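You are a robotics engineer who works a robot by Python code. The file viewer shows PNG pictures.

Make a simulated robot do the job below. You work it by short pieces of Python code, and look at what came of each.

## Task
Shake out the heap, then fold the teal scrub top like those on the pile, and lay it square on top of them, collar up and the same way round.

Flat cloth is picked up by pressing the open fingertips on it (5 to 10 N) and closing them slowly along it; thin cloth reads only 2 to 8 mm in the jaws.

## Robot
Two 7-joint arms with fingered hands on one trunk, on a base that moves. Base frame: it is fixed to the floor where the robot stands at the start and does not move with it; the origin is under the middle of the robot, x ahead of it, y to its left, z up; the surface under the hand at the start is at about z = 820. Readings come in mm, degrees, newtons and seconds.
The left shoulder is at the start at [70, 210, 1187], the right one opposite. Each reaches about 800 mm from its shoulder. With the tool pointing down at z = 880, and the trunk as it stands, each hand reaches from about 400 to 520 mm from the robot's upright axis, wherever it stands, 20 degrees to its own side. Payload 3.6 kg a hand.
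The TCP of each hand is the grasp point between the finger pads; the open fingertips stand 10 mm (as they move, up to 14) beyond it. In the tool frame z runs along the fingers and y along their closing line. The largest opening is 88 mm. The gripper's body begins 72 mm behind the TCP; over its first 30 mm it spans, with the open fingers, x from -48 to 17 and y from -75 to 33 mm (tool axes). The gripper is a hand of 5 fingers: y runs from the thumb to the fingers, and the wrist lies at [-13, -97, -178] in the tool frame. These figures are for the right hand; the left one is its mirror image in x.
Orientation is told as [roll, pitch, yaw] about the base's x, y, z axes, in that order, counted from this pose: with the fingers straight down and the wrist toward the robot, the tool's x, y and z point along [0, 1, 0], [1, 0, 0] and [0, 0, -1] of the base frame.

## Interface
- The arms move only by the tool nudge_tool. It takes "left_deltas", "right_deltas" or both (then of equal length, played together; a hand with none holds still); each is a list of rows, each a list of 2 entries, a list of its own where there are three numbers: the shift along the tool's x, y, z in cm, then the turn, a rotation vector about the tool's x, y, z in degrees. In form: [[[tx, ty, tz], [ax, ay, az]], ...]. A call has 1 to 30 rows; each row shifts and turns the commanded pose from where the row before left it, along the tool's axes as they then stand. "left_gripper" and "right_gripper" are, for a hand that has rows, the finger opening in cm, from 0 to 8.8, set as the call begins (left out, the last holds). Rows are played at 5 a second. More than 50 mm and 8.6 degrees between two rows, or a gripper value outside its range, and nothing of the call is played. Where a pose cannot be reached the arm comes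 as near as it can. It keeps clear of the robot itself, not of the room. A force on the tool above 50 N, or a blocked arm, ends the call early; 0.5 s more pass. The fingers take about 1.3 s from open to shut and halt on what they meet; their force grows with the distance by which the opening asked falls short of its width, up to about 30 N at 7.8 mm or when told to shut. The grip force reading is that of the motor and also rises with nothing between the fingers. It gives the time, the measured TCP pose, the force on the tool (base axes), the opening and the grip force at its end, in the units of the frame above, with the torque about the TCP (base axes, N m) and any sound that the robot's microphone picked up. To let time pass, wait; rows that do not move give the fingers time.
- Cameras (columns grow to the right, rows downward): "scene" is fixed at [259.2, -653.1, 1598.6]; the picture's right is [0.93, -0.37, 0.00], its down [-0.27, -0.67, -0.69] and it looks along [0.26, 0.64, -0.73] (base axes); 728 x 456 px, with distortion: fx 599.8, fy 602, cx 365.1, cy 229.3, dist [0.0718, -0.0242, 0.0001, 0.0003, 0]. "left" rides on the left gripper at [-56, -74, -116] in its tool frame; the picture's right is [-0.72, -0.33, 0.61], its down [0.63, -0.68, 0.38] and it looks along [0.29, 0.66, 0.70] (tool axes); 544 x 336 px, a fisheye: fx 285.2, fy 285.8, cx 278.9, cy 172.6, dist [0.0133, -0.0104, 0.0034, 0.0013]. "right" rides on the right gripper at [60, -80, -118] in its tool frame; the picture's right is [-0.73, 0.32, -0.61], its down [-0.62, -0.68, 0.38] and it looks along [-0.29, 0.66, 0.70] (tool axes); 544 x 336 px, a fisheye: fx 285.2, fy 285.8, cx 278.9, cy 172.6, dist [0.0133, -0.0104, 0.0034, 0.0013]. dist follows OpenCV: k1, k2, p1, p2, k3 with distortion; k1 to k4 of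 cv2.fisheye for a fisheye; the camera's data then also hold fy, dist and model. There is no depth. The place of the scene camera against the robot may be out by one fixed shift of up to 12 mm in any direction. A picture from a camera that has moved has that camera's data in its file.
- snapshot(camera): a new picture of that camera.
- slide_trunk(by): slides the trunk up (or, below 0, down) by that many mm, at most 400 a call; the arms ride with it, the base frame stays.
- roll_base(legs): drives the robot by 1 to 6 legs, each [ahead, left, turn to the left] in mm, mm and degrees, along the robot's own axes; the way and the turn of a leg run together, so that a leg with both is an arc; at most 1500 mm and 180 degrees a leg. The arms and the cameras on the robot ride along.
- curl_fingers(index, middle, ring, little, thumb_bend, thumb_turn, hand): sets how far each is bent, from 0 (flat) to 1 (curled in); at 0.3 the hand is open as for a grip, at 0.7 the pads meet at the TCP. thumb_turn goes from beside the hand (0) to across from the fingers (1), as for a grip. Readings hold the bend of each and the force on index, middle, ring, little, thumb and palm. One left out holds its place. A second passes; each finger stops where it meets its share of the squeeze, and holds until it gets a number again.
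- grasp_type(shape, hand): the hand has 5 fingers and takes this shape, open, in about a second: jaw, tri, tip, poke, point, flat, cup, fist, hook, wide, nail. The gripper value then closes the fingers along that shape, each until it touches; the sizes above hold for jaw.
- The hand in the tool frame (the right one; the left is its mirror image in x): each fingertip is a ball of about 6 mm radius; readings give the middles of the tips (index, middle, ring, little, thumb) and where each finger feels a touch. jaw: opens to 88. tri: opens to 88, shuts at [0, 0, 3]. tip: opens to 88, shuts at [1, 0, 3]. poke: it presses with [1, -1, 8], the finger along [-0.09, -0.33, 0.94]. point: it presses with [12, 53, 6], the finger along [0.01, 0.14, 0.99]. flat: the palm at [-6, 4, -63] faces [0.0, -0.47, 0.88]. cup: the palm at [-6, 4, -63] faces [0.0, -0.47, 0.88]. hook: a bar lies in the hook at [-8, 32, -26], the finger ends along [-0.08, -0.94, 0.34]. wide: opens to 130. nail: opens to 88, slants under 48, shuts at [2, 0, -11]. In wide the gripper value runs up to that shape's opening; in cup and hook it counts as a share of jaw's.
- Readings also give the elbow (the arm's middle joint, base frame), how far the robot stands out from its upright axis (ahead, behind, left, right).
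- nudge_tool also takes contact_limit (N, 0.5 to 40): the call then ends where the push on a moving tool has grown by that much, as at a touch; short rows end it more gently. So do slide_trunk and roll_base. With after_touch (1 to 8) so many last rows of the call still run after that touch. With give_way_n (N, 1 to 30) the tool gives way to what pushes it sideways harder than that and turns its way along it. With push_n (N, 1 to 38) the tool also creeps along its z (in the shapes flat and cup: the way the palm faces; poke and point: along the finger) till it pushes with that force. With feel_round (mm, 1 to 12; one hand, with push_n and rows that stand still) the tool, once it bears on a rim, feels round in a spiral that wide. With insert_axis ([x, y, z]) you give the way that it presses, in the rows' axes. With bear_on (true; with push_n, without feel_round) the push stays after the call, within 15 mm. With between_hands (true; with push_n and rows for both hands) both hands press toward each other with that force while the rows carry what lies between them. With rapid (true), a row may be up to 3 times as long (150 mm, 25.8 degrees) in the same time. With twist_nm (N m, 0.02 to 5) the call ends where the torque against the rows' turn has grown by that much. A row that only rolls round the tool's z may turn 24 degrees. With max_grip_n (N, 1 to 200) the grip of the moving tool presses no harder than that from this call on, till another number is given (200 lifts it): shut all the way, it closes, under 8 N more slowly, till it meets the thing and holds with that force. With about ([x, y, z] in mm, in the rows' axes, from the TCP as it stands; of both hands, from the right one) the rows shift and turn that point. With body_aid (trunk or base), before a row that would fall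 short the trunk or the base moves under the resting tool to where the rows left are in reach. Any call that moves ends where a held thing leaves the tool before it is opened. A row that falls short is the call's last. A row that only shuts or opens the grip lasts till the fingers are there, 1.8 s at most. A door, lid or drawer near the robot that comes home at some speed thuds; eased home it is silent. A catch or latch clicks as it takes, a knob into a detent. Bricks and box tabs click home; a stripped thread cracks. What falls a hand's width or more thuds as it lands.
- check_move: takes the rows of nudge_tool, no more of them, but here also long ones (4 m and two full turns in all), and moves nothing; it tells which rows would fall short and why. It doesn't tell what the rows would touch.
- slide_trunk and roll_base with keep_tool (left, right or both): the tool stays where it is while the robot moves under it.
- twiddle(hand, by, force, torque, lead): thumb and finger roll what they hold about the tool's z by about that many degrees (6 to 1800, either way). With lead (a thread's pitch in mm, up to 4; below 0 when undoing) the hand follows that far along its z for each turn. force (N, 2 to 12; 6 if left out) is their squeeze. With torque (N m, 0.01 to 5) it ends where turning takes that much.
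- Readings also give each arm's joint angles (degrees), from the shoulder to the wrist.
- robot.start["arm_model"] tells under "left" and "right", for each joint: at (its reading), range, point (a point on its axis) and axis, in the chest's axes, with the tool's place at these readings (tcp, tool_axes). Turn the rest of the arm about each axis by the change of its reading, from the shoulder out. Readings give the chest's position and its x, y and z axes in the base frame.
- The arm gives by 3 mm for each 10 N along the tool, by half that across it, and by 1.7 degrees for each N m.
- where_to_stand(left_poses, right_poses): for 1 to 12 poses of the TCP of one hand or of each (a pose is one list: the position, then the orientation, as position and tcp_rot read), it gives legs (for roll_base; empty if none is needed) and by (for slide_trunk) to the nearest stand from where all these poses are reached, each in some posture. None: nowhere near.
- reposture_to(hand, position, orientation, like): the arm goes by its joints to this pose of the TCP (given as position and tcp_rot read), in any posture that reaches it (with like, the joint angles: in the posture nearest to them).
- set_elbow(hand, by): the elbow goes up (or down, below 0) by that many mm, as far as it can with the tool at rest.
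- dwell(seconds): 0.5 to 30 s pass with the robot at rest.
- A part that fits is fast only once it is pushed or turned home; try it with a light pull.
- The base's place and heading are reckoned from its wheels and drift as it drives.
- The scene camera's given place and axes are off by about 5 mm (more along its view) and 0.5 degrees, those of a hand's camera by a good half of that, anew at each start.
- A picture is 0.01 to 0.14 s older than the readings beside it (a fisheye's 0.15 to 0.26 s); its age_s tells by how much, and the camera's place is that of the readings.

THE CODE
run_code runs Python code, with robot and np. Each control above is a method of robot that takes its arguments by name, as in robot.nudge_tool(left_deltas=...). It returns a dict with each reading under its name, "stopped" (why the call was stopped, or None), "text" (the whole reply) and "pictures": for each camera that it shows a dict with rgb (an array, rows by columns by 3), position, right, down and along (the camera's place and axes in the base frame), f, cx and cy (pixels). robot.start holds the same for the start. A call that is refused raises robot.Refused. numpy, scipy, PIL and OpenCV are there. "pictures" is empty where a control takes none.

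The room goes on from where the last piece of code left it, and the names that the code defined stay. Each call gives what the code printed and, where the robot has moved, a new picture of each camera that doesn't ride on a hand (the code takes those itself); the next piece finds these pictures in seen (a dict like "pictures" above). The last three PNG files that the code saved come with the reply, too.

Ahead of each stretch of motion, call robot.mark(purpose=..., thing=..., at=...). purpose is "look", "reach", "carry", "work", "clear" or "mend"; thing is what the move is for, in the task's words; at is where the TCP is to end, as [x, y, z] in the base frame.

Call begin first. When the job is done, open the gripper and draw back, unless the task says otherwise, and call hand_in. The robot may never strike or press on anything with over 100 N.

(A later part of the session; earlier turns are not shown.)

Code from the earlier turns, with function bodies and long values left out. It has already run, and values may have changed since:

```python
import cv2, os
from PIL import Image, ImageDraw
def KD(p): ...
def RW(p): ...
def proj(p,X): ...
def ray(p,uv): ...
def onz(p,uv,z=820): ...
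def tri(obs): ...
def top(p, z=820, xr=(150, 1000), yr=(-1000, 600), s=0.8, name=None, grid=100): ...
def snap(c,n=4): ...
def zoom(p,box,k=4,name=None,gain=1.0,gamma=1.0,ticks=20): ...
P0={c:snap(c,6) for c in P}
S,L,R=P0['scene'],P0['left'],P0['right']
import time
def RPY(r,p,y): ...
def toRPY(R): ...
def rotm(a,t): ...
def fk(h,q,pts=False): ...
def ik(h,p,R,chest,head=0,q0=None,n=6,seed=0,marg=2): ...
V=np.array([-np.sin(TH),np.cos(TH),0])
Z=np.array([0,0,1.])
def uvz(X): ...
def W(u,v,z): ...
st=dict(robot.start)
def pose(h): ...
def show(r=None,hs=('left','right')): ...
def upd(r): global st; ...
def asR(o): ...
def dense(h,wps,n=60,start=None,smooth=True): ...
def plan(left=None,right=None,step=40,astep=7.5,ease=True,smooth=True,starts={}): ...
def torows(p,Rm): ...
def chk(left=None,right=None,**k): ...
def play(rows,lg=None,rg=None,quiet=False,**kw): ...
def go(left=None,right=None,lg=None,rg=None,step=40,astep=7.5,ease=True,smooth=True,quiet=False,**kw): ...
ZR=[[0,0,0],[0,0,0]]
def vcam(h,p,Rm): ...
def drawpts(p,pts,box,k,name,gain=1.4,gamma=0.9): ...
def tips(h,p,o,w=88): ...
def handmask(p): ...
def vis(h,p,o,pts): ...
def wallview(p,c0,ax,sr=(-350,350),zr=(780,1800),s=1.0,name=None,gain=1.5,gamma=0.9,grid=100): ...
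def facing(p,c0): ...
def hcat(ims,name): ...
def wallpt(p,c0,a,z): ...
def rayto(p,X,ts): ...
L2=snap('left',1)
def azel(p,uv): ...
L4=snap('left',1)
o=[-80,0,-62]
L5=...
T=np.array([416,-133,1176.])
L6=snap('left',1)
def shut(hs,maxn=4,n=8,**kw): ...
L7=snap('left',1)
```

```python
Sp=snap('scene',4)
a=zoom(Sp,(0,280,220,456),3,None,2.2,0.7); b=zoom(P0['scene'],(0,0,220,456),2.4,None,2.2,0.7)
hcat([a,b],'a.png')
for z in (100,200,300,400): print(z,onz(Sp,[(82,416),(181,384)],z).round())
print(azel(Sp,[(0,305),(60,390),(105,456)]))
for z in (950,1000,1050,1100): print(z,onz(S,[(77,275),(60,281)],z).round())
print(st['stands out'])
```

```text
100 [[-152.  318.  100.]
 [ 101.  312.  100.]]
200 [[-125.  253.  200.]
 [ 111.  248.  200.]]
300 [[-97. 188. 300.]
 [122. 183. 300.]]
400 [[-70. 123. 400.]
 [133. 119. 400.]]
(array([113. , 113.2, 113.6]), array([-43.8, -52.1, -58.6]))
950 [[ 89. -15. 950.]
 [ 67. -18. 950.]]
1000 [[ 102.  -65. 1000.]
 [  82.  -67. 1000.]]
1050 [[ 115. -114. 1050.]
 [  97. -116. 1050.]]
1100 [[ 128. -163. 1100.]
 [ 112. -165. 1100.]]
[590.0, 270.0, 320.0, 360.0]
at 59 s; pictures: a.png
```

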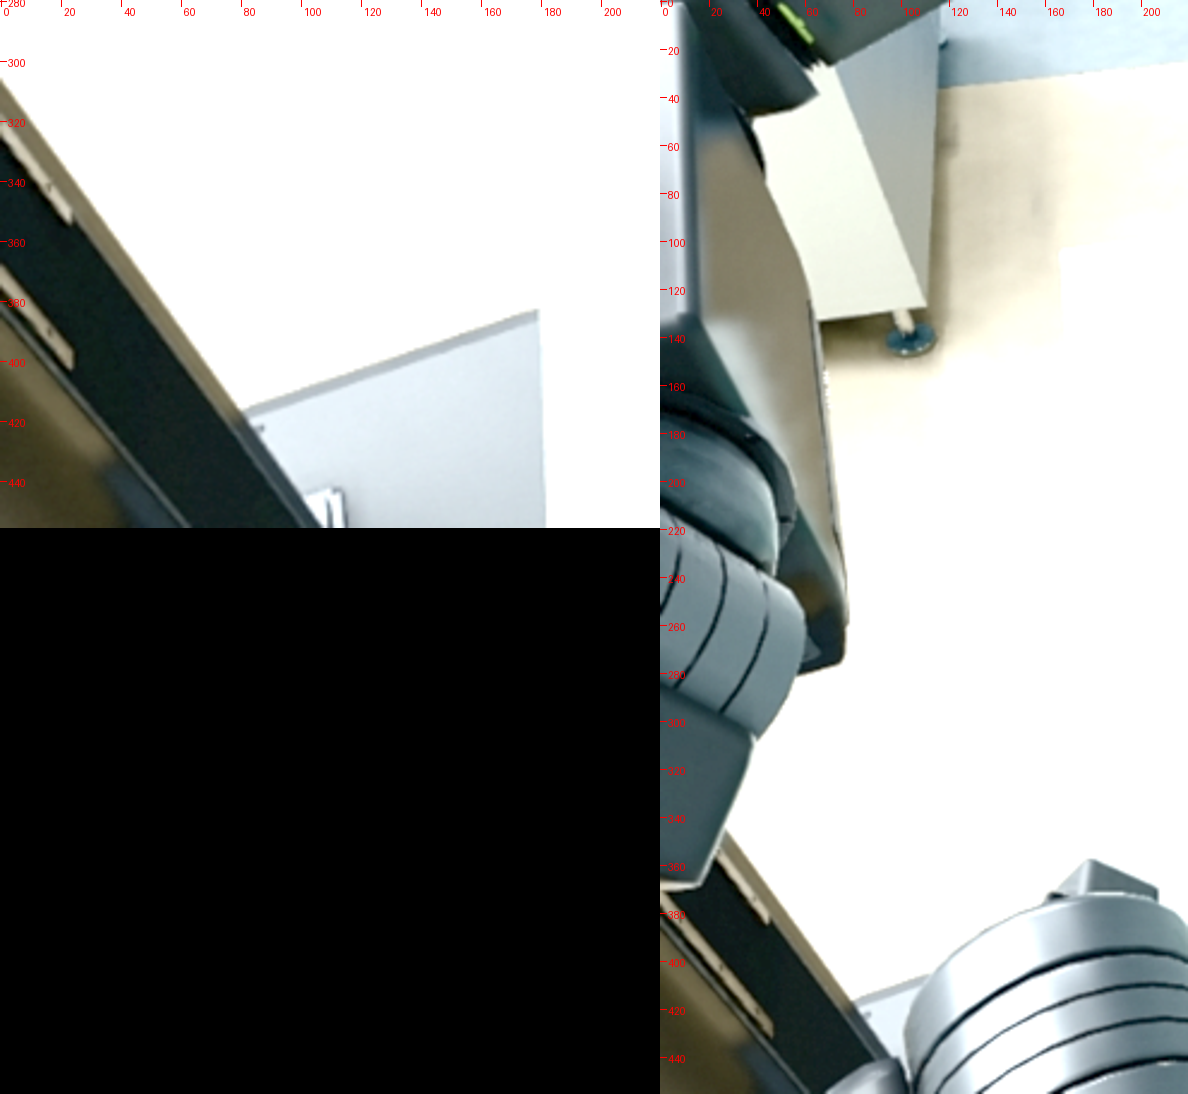

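```python
robot.mark(purpose="work",thing="shake out the scrub top",at=[490,100,1560])
wl=[([450,-20,1370],[-55,-30,-40]),([490,100,1560],[-15,-62,-20])]
wr=[([450,-260,1660],[0,-88,98]),([490,-375,1560],[0,-75,68])]
r=chk(left=wl,right=wr)
if 'every row' in r['text']:
    go(left=wl,right=wr,astep=6)
    Lp=snap('left',1);Rp=snap('right',1)
    zoom(Lp,(0,0,544,336),2,'a.png',1.3,.9);zoom(Rp,(0,0,544,336),2,'b.png',1.3,.9)
```

```text
16 rows: every row is in reach
left fingertips at the last pose, as now bent (base frame): [[491.0, 94.0, 1562.0], [498.0, 106.0, 1559.0], [503.0, 120.0, 1556.0], [502.0, 137.0, 1559.0], [487.0, 100.0, 1548.0]]
right fingertips at the last pose, as now bent (base frame): [[486.0, -369.0, 1560.0], [500.0, -374.0, 1561.0], [511.0, -383.0, 1559.0], [519.0, -396.0, 1563.0], [491.0, -374.0, 1552.0]]
t 63.9 stopped None base [0.2, 2.1, -0.1] chest [3.7, -0.9, 1376.4]
  left [489.6, 101.2, 1559.1] uvz [ 472.  166. 1559.] [-15.9, -62.1, -19.1] F [-0.5, -1.5, -0.9] w 0.0 g 30.4 ff [0.0, 0.0, 0.0, 0.0, 0.0, 0.1] 
     q [86.8, 56.6, -45.8, 129.5, 43.0, -49.8, 63.6] el [257.0, 455.0, 1387.0]
  right [490.2, -374.0, 1560.4] uvz [ 536. -305. 1560.] [0.8, -74.8, 67.3] F [-4.7, -0.2, -0.7] w 0.0 g 29.7 ff [0.0, 0.1, 0.0, 0.0, 0.0, 0.1] 
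     q [60.2, 52.0, 5.3, 72.3, 136.9, -76.7, -41.1] el [246.0, -454.0, 1309.0]
  >> left joints allow a turn about the tool's z of: [20.0, -150.0] | right joints allow a turn about the tool's z of: [110.0, -10.0]
at 64 s; pictures: scene, a.png, b.png
```

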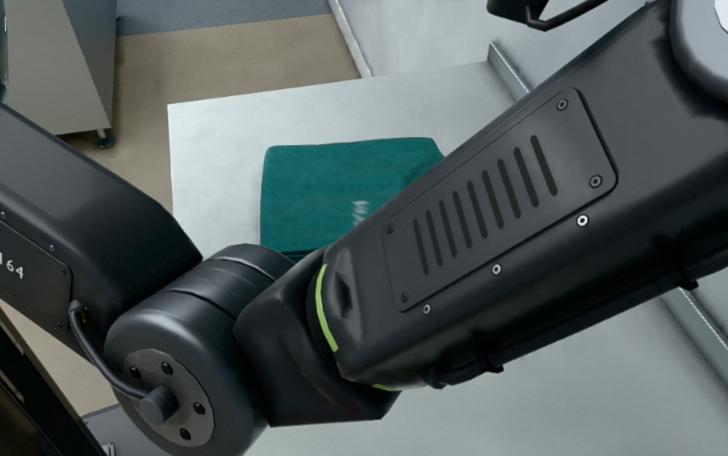

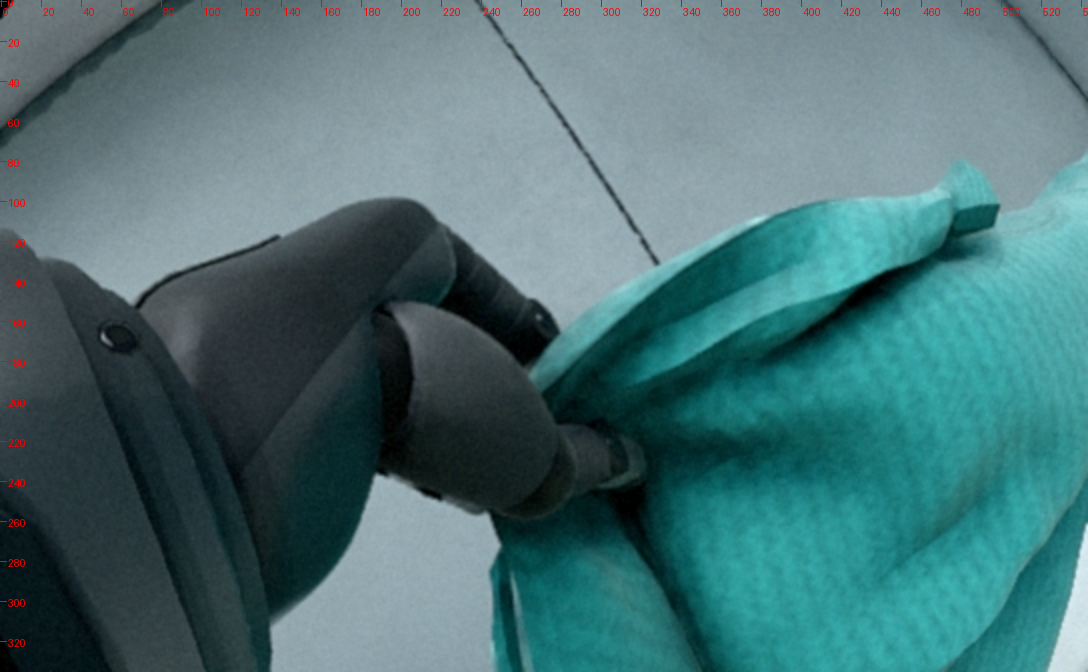

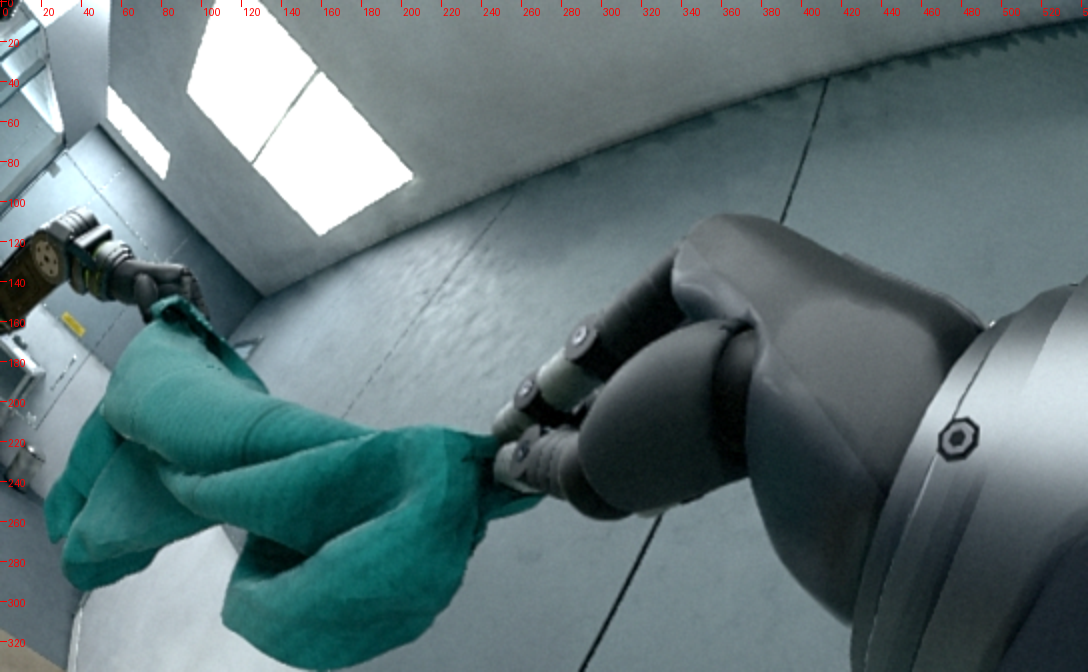

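```python
def pinhole(p,target,f=500,size=(1000,800),name=None,gain=1.5,gamma=0.85,up=Z):
    a=np.array(target,float)-p['position']; a/=np.linalg.norm(a); r=np.cross(a,up); r/=np.linalg.norm(r); d=np.cross(a,r)
    u,v=np.meshgrid(np.arange(size[0])-size[0]/2,np.arange(size[1])-size[1]/2)
    X=p['position']+100*(a+u.ravel()[:,None]/f*r+v.ravel()[:,None]/f*d)
    uv=proj(p,X).astype(np.float32)
    im=cv2.remap(p['rgb'],uv[:,0].reshape(size[::-1]),uv[:,1].reshape(size[::-1]),cv2.INTER_CUBIC)
    im=Image.fromarray((np.clip(im/255*gain,0,1)**gamma*255).astype(np.uint8))
    if name: im.save(name)
    return im
time.sleep(2)
Lp=snap('left',2);Rp=snap('right',2);Sp=snap('scene',1)
pinhole(Rp,[490,0,1450],f=900,name='a.png'); pinhole(Lp,[490,-60,1500],f=450,name='b.png'); zoom(Sp,(0,0,728,456),1.5,'c.png',1.5,.8)
print(Rp['position'],Lp['position'])
```

```text
[ 385.2 -479.1 1516.2] [ 339.6  131.4 1550.1]
at 68 s; pictures: a.png, b.png, c.png
```

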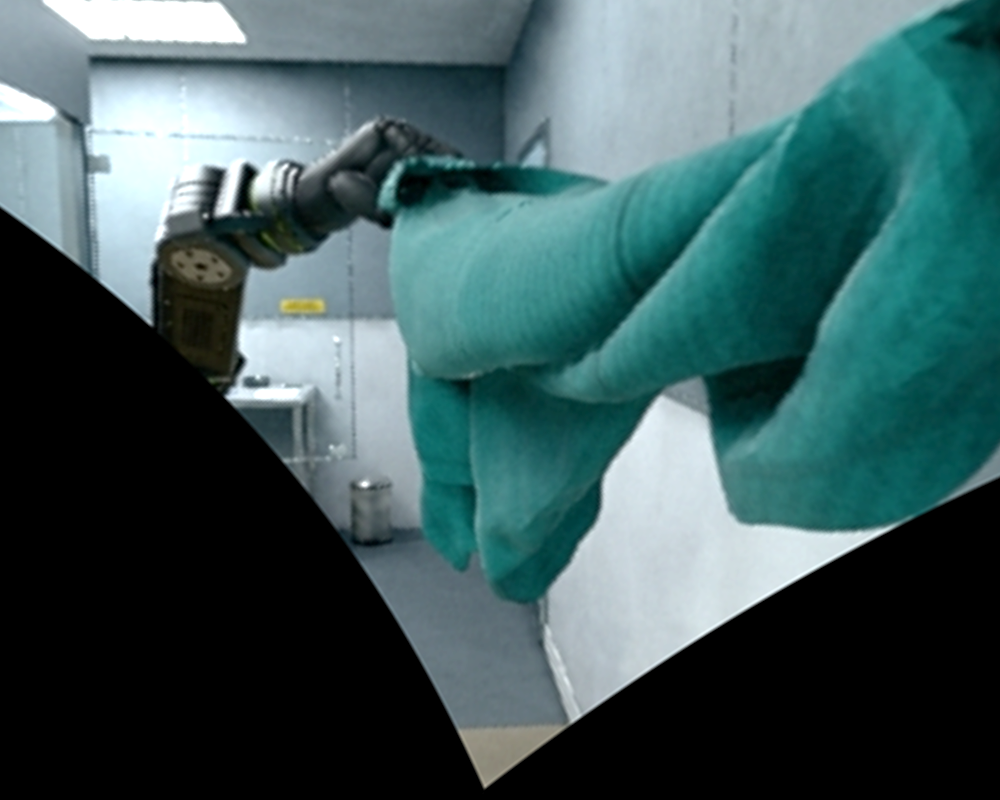

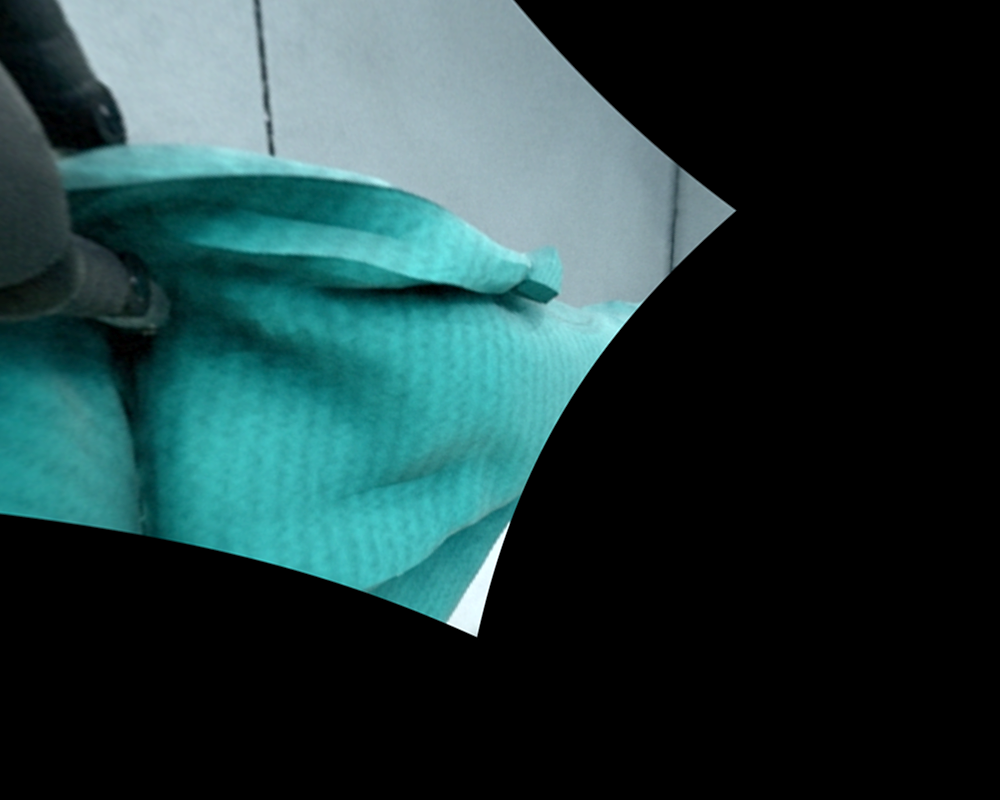

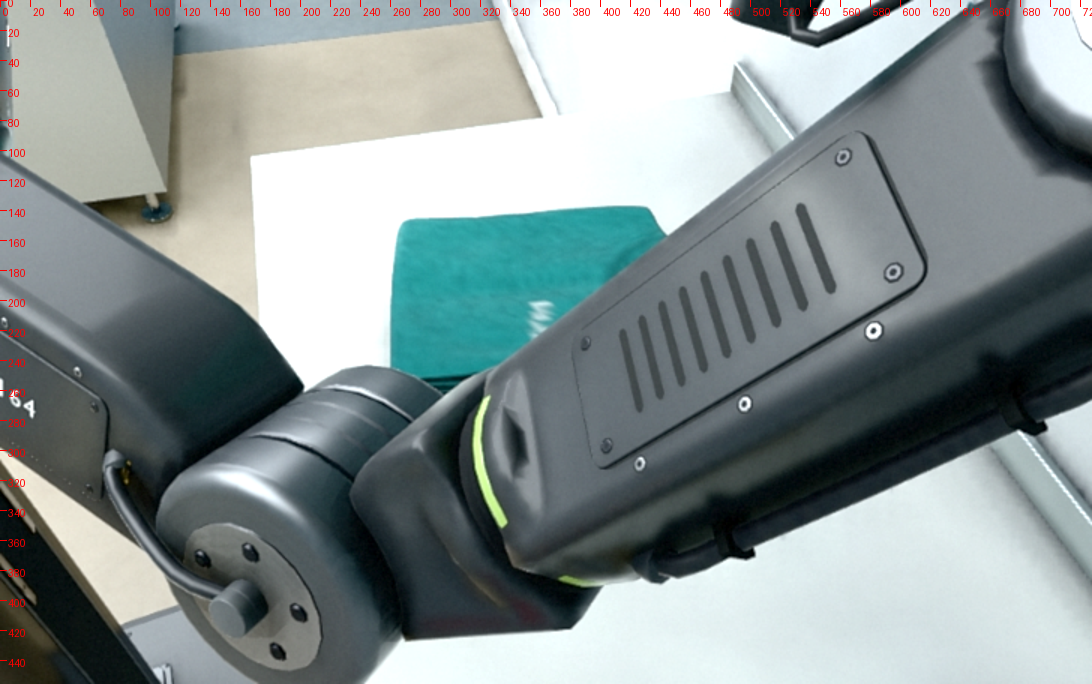

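```python
robot.mark(purpose="mend",thing="free the body fold caught with the shoulder",at=[425,-95,1190])
wl=[([455,-10,1375],[-55,-30,-40]),([425,-95,1188],[-80,0,-62])]
wr=[([450,-260,1655],[0,-88,98]),([415,-175,1675],[0,-95,127])]
r=chk(left=wl,right=wr)
if 'every row' in r['text']:
    go(left=wl,right=wr,astep=6.5)
    La=snap('left',1); zoom(La,(0,0,544,336),2,'a.png',1.5,.8)
```

```text
16 rows: every row is in reach
left fingertips at the last pose, as now bent (base frame): [[422.0, -101.0, 1192.0], [423.0, -97.0, 1177.0], [427.0, -92.0, 1163.0], [439.0, -85.0, 1153.0], [417.0, -85.0, 1188.0]]
right fingertips at the last pose, as now bent (base frame): [[409.0, -175.0, 1676.0], [420.0, -165.0, 1677.0], [433.0, -161.0, 1673.0], [449.0, -161.0, 1674.0], [413.0, -171.0, 1667.0]]
t 72.6 stopped None base [0.2, 2.1, -0.1] chest [4.8, -0.7, 1377.0]
  left [424.4, -92.8, 1186.6] uvz [ 433.  -35. 1187.] [-80.0, 0.3, -62.1] F [-3.5, -0.4, 0.8] w 0.0 g 30.0 ff [0.0, 0.0, 0.0, 0.1, 0.0, 0.0] 
     q [53.8, 17.6, -63.4, 75.0, 133.3, -67.2, 0.6] el [320.0, 278.0, 1210.0]
  right [414.4, -174.6, 1674.5] uvz [ 434. -118. 1674.] [-177.0, -85.1, -56.0] F [-5.1, -1.4, -1.9] w 0.0 g 30.1 ff [0.0, 0.0, 0.0, 0.1, 0.0, 0.1] 
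     q [73.2, 12.4, 1.4, 79.6, 150.8, -69.3, -20.5] el [365.0, -277.0, 1318.0]
  >> left joints allow a turn about the tool's z of: [30.0, -90.0] | right joints allow a turn about the tool's z of: [110.0, -20.0]
at 73 s; pictures: scene, a.png
```

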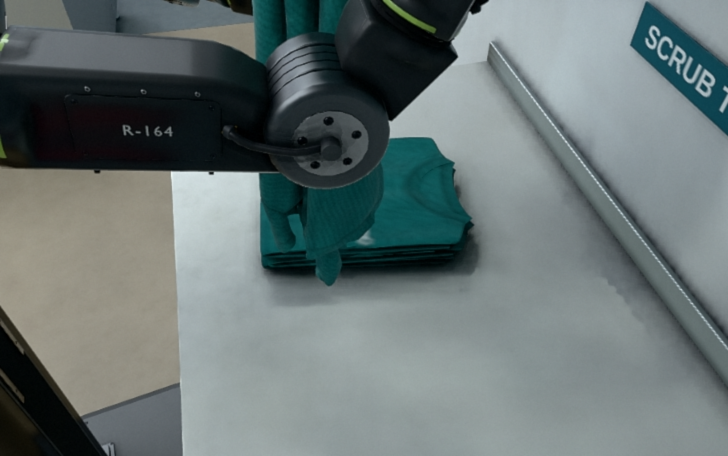

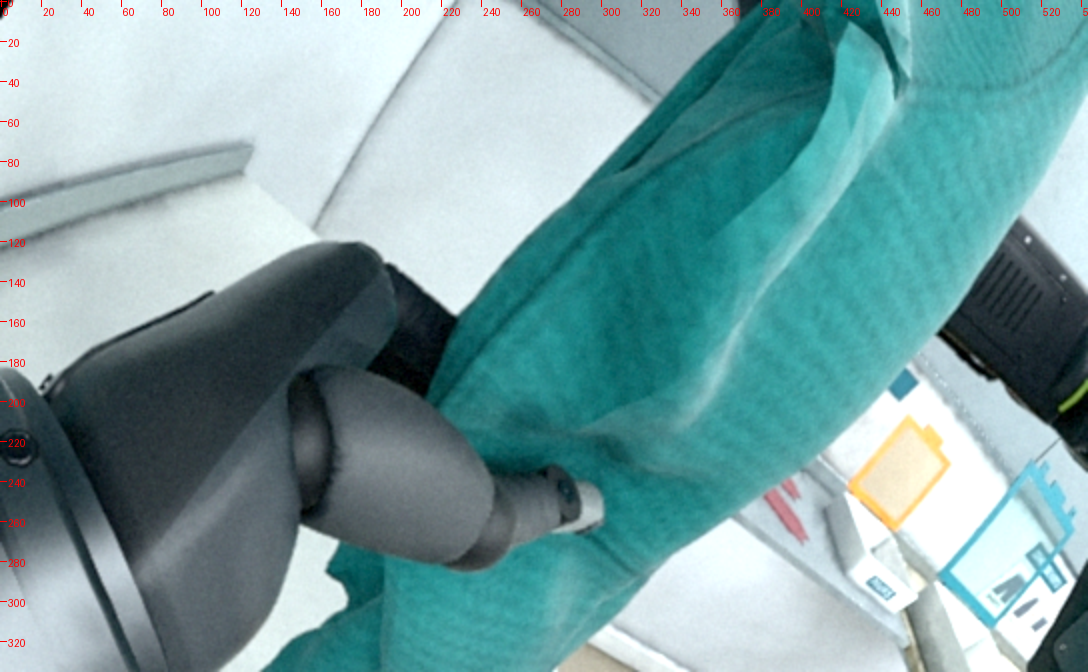

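```python
play({'left':[ZR]*4},lg=3.0)
time.sleep(2)
Lb=snap('left',1); zoom(Lb,(0,0,544,336),2,'a.png',1.5,.8)
```

```text
t 77.5 stopped None base [0.2, 2.1, -0.1] chest [4.9, -0.7, 1377.0]
  left [424.8, -92.9, 1186.7] uvz [ 433.  -35. 1187.] [-79.9, 0.4, -62.1] F [-3.6, -0.9, 0.9] w 32.0 g 0.2 ff [0.0, 0.1, 0.0, 0.0, 0.1, 0.0] 
     q [53.9, 17.6, -63.4, 75.0, 133.2, -67.2, 0.7] el [320.0, 278.0, 1211.0]
  >> left joints allow a turn about the tool's z of: [30.0, -90.0]
at 80 s; pictures: scene, a.png
```

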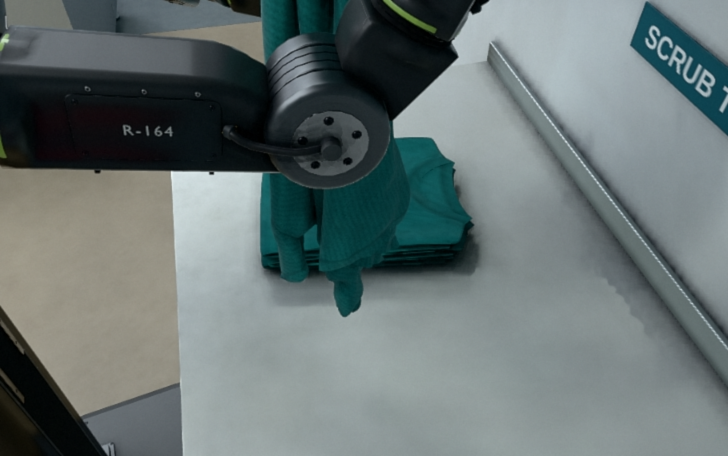

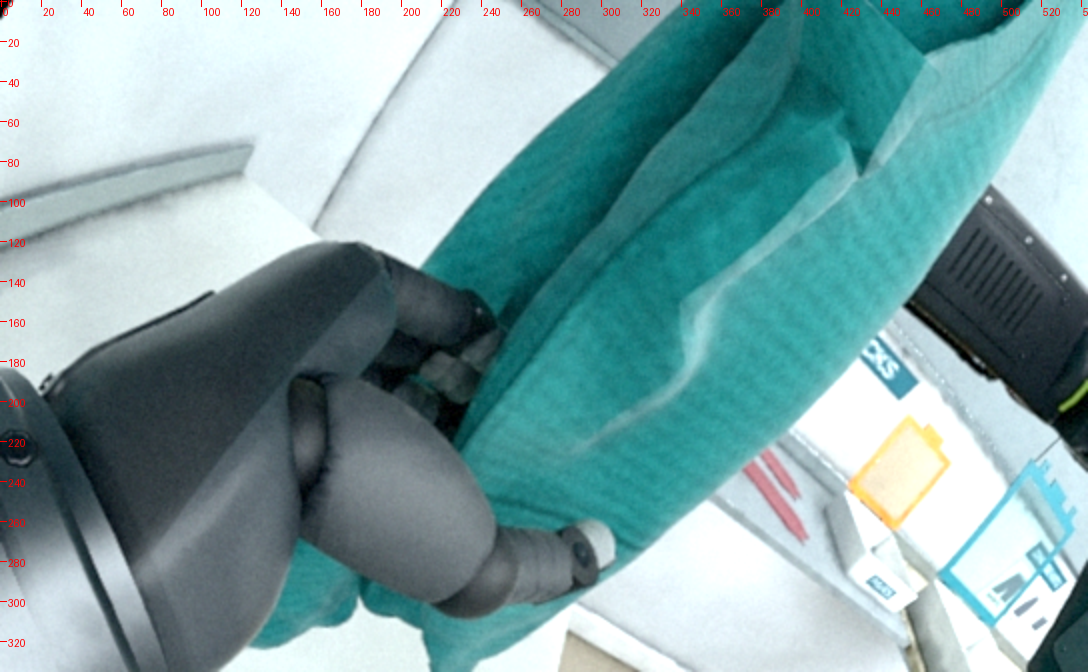

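```python
play({'left':[[[0,-0.6,0.2],[0,0,0]],[[0,-0.6,0.2],[0,0,0]],[[0,-0.4,0],[0,0,0]]]+[ZR]*5},lg=0)
if st['left_gripper_force']<20: shut(['left'],n=4)
Lb=snap('left',1); zoom(Lb,(0,0,544,336),2,'a.png',1.5,.8)
```

```text
t 84.6 stopped None base [0.2, 2.1, -0.1] chest [4.8, -0.6, 1377.0]
  left [414.1, -80.8, 1186.4] uvz [ 421.  -25. 1186.] [-79.9, 0.3, -62.1] F [-4.1, -1.1, 0.8] w 0.0 g 29.3 ff [0.0, 0.0, 0.1, 0.0, 0.1, 0.0] 
     q [52.5, 20.6, -63.1, 79.4, 133.0, -66.4, 1.5] el [313.0, 294.0, 1207.0]
  >> left joints allow a turn about the tool's z of: [40.0, -90.0]
at 85 s; pictures: scene, a.png
```

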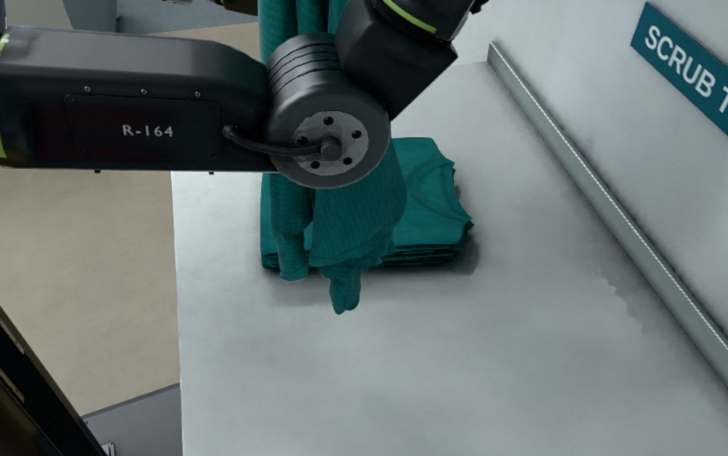

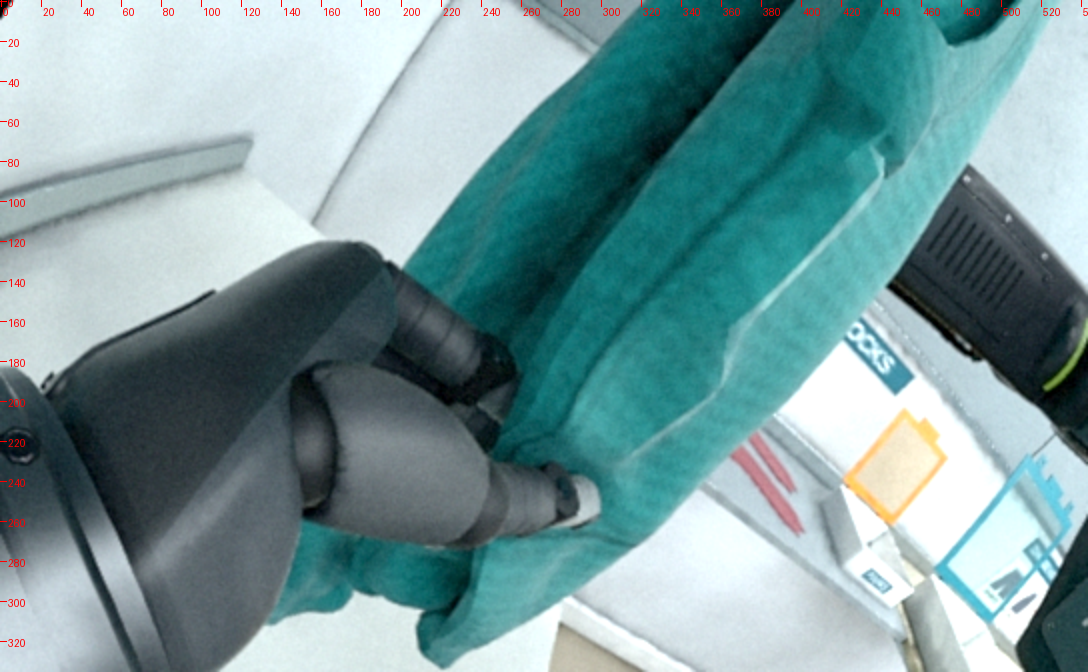

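```python
robot.mark(purpose="work",thing="shake out the scrub top",at=[520,190,1590])
wl=[([465,50,1390],[-50,-32,-38]),([520,190,1590],[-15,-68,-20])]
wr=[([465,-230,1670],[0,-88,90]),([520,-290,1590],[0,-78,52])]
r=chk(left=wl,right=wr)
if 'every row' in r['text']:
    go(left=wl,right=wr,astep=6.5)
    time.sleep(2)
    Lp=snap('left',1);Rp=snap('right',1)
    zoom(Lp,(0,0,544,336),2,'a.png',1.3,.9);zoom(Rp,(0,0,544,336),2,'b.png',1.3,.9)
```

```text
17 rows: every row is in reach
left fingertips at the last pose, as now bent (base frame): [[520.0, 183.0, 1592.0], [527.0, 196.0, 1588.0], [531.0, 210.0, 1587.0], [531.0, 226.0, 1590.0], [519.0, 189.0, 1581.0]]
right fingertips at the last pose, as now bent (base frame): [[517.0, -285.0, 1589.0], [531.0, -293.0, 1591.0], [537.0, -305.0, 1588.0], [542.0, -321.0, 1592.0], [521.0, -290.0, 1581.0]]
t 89.3 stopped None base [0.2, 2.1, -0.1] chest [3.5, -0.2, 1377.2]
  left [518.6, 191.2, 1590.5] uvz [ 488.  259. 1590.] [-15.2, -68.0, -19.7] F [-0.6, -1.6, -0.7] w 0.0 g 29.8 ff [0.0, 0.1, 0.0, 0.1, 0.0, 0.1] 
     q [81.3, 67.0, -40.0, 118.9, 58.3, -31.2, 45.9] el [209.0, 485.0, 1378.0]
  right [519.2, -289.6, 1590.2] uvz [ 553. -217. 1590.] [0.4, -77.7, 51.5] F [-5.8, 0.8, -1.0] w 0.0 g 30.4 ff [0.1, 0.1, 0.0, 0.0, 0.1, 0.0] 
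     q [55.2, 46.8, 5.1, 96.7, 112.9, -50.1, -26.1] el [258.0, -436.0, 1282.0]
  >> left joints allow a turn about the tool's z of: [10.0, -180.0] | right joints allow a turn about the tool's z of: [170.0, -50.0]
at 91 s; pictures: scene, a.png, b.png
```

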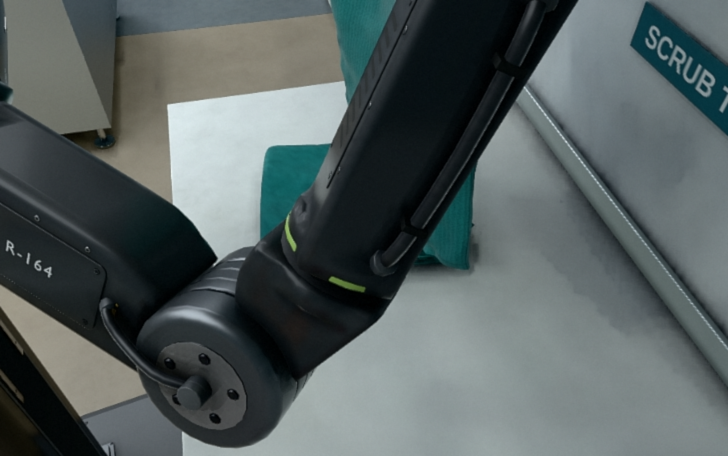

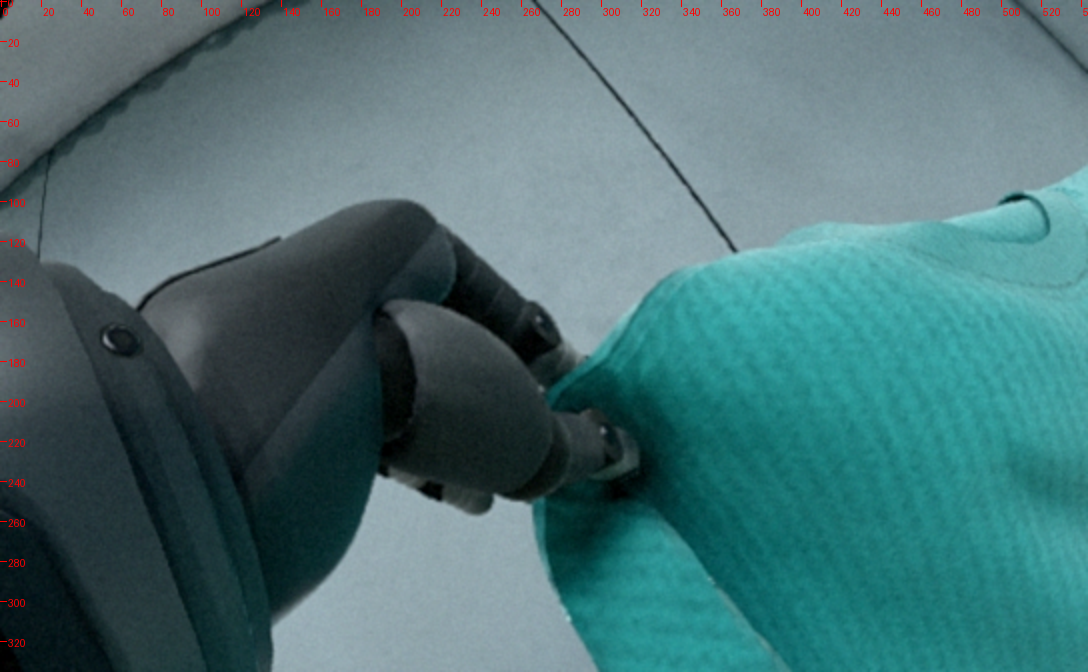

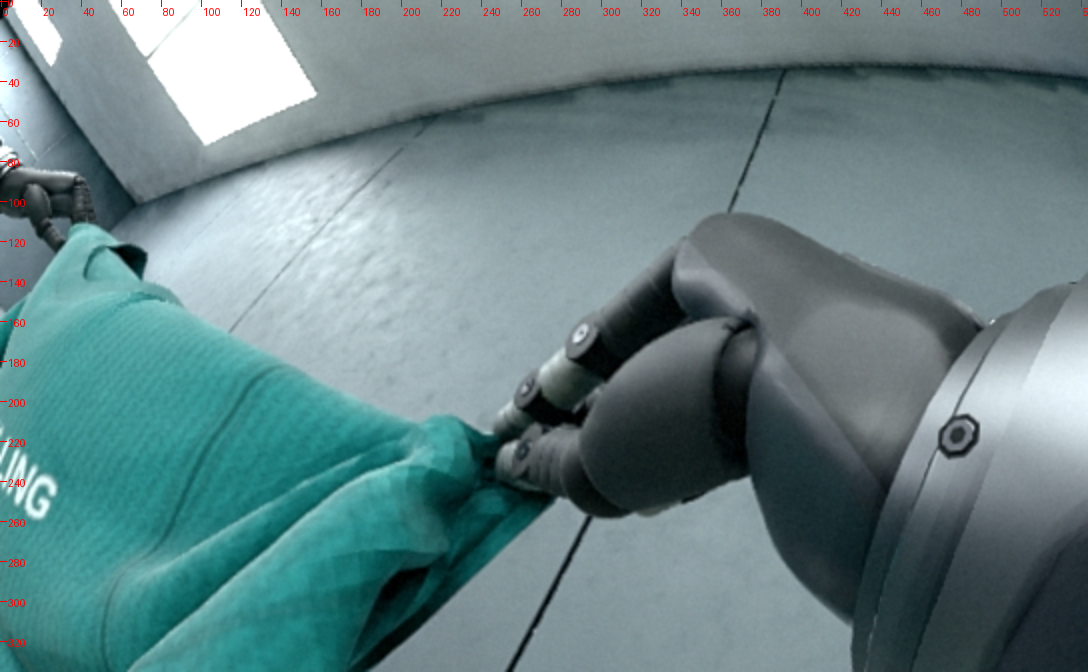

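```python
ims=[pinhole(p,p['position']+np.array([-0.55,-0.83,-0.25])*1000,f=520,size=(620,560),gain=1.1,gamma=1) for p in (L2,Lb)]
hcat(ims,'a.png')
ims=[pinhole(p,p['position']+np.array([-0.55,-0.83,-0.25])*1000,f=520,size=(620,560),gain=1.1,gamma=1) for p in (L5,L7)]
hcat(ims,'b.png')
zoom(Lb,(260,150,544,336),4,'c.png',1.1,1)
print(Lb['position'],L2['position'],L5['position'],L7['position'])
```

```text
[ 468.5   31.1 1273.2] [ 477.9  210.4 1217.1] [ 528.6    8.8 1277. ] [ 470.   -20.8 1263.6]
at 91 s; pictures: a.png, b.png, c.png
```

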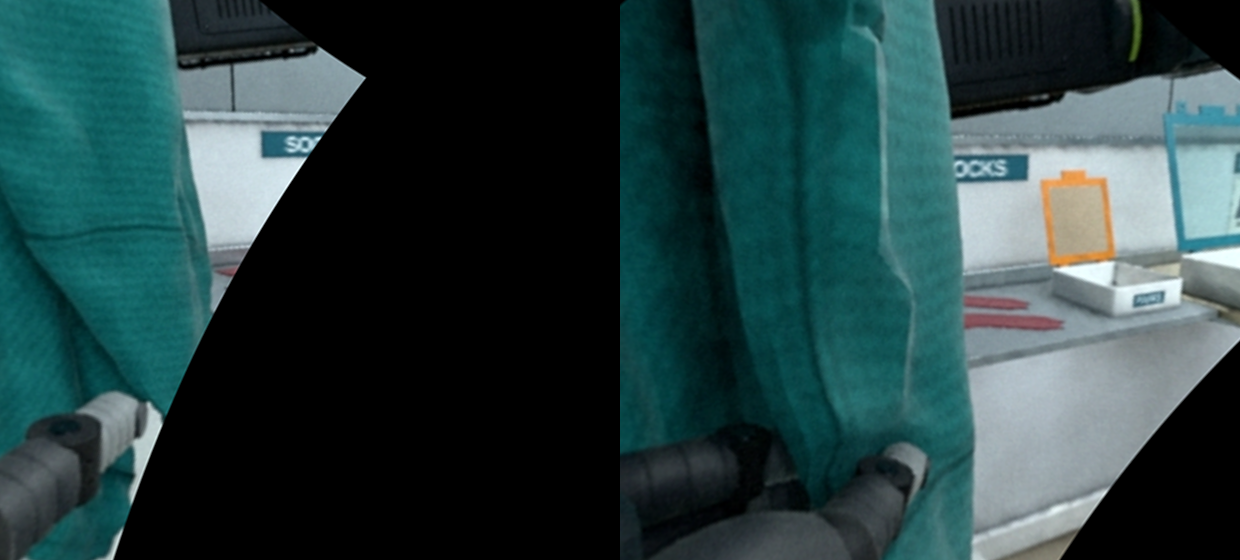

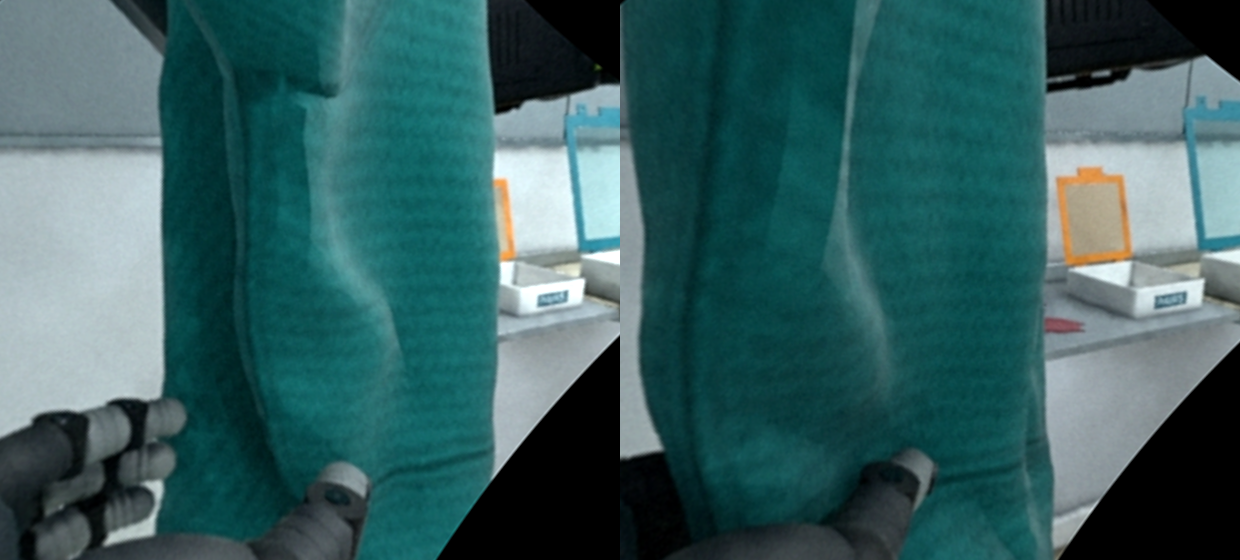

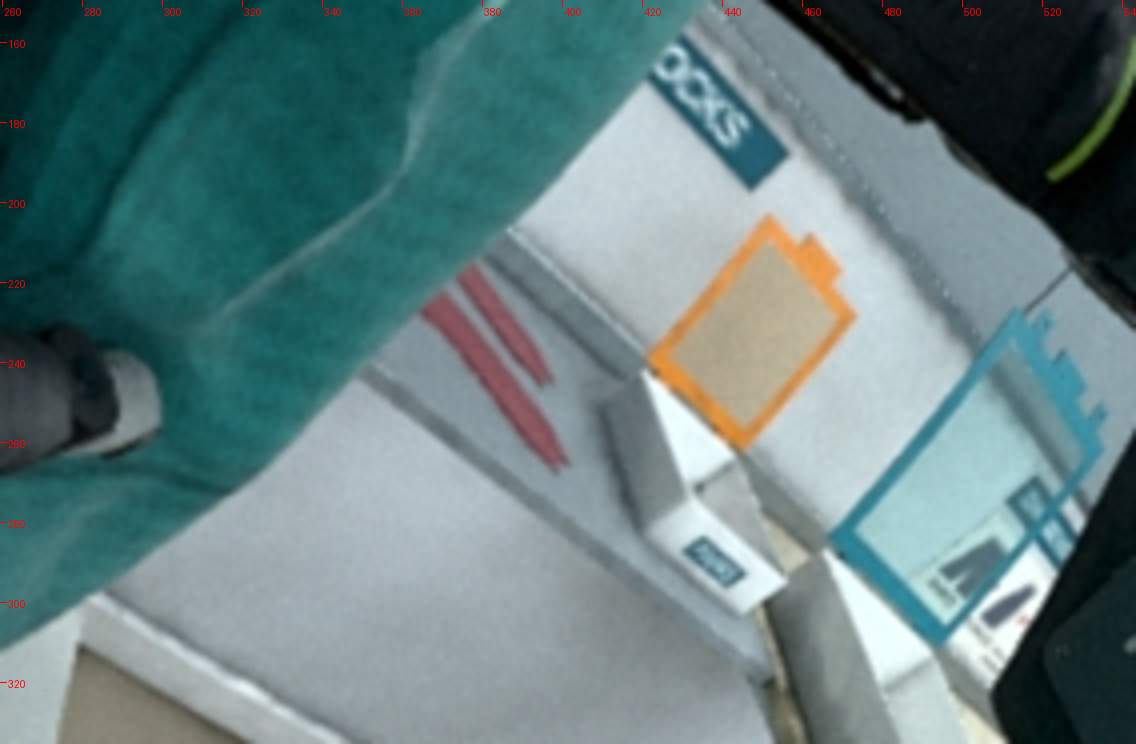

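```python
print('floor line',uvz(onz(Lb,[(281,310),(320,335)],0)).round())
def onv(p,uv,v): 
    d=ray(p,uv); t=(v-p['position']@V)/(d@V); return p['position']+d*t[:,None]
b=uvz(onv(Lb,[(385,214),(412,240)],-1090)); print('back edge',b.round())
zz=b[:,2].mean()
print('front',uvz(onz(Lb,[(352,240),(400,282),(452,318)],zz)).round())
print('box',uvz(onz(Lb,[(445,302),(420,282),(410,250)],zz)).round())
print('table corner', uvz(onz(Lb,[(282,296),(274,335)],820)).round())
```

```text
floor line [[ -319. -1080.     0.]
 [ -666. -1061.     0.]]
back edge [[ -235. -1090.   918.]
 [ -466. -1090.   911.]]
front [[  31. -646.  914.]
 [-216. -619.  914.]
 [-625. -647.  914.]]
box [[-603. -731.  914.]
 [-388. -728.  914.]
 [-390. -941.  914.]]
table corner [[ 188. -365.  820.]
 [ 187. -251.  820.]]
at 91 s; pictures: none, as the robot has not moved
```

```python
print(uvz(onv(L2,[(409,300)],-1095)).round())
for zz in (860,880,900): print(zz,uvz(onz(L2,[(397,312),(388,335)],zz)).round(), uvz(onz(Lb,[(352,240),(400,282),(452,318),(383,222)],zz)).round().tolist())
c=vcam('left',[404.1,196.9,1198.4],[13.2,-53.3,-78.1]); print(uvz(onv(c,[(517,59)],-1095)).round(), uvz(onz(c,[(521,68),(543,85)],860)).round())
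```

```text
[[  181. -1095.   960.]]
860 [[  143. -1180.   860.]
 [  145.  -853.   860.]] [[-34.0, -758.0, 860.0], [-318.0, -727.0, 860.0], [-789.0, -759.0, 860.0], [-300.0, -1151.0, 860.0]]
880 [[  160. -1098.   880.]
 [  162.  -790.   880.]] [[-10.0, -717.0, 880.0], [-281.0, -687.0, 880.0], [-729.0, -717.0, 880.0], [-263.0, -1091.0, 880.0]]
900 [[  177. -1017.   900.]
 [  178.  -727.   900.]] [[14.0, -675.0, 900.0], [-243.0, -647.0, 900.0], [-668.0, -676.0, 900.0], [-227.0, -1030.0, 900.0]]
[[  188. -1095.   930.]] [[  199. -1227.   860.]
 [  195.  -763.   860.]]
at 91 s; pictures: none, as the robot has not moved
```

```python
def baserows(h,steps):
    p,Rm=pose(h); return [[(Rm.T@np.array(s,float)/10).round(4).tolist(),[0,0,0]] for s in steps]
seq=[(-30,0,35),(-10,0,25),(0,0,0),(65,0,-95),(0,0,0),(-65,0,95),(0,0,0),(65,0,-95),(0,0,0),(-25,0,35),(0,0,0)]
sl=[np.array(s,float) for s in seq]; sr=[np.array(s,float) for s in seq]
sl[0]=sl[0]+[0,10,0]; sr[0]=sr[0]+[0,-10,0]
rows={'left':baserows('left',sl),'right':baserows('right',sr)}
r=robot.check_move(left_deltas=rows['left'],right_deltas=rows['right']); print(r['text'])
if 'every row' in r['text']:
    play(rows,rapid=True)
    time.sleep(2)
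    Lp=snap('left',1);Rp=snap('right',1)
    zoom(Lp,(0,0,544,336),2,'a.png',1.3,.9);zoom(Rp,(0,0,544,336),2,'b.png',1.3,.9)
```

```text
every row is in reach
left fingertips at the last pose, as now bent (base frame): [[520.0, 193.0, 1594.0], [527.0, 207.0, 1587.0], [531.0, 220.0, 1587.0], [531.0, 236.0, 1590.0], [517.0, 198.0, 1583.0]]
right fingertips at the last pose, as now bent (base frame): [[517.0, -294.0, 1590.0], [530.0, -302.0, 1591.0], [537.0, -315.0, 1588.0], [542.0, -330.0, 1592.0], [521.0, -300.0, 1583.0]]
t 93.8 stopped None base [0.4, 2.1, -0.1] chest [7.8, 0.3, 1376.5]
  left [524.8, 200.7, 1587.2] uvz [ 493.  269. 1587.] [-15.5, -67.7, -19.4] F [-0.9, -1.9, -0.8] w 0.0 g 30.2 ff [0.0, 0.0, 0.0, 0.1, 0.1, 0.0] 
     q [82.9, 69.1, -42.6, 118.1, 60.6, -28.7, 44.8] el [200.0, 490.0, 1382.0]
  right [525.4, -298.5, 1588.3] uvz [ 561. -225. 1588.] [1.1, -77.5, 50.9] F [-5.1, 0.6, -1.6] w 0.0 g 29.8 ff [0.1, 0.1, 0.0, 0.1, 0.1, 0.0] 
     q [55.6, 47.6, 5.1, 94.8, 114.8, -51.0, -27.7] el [256.0, -439.0, 1285.0]
  >> left joints allow a turn about the tool's z of: [0.0, -180.0] | right joints allow a turn about the tool's z of: [170.0, -50.0]
at 96 s; pictures: scene, a.png, b.png
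```

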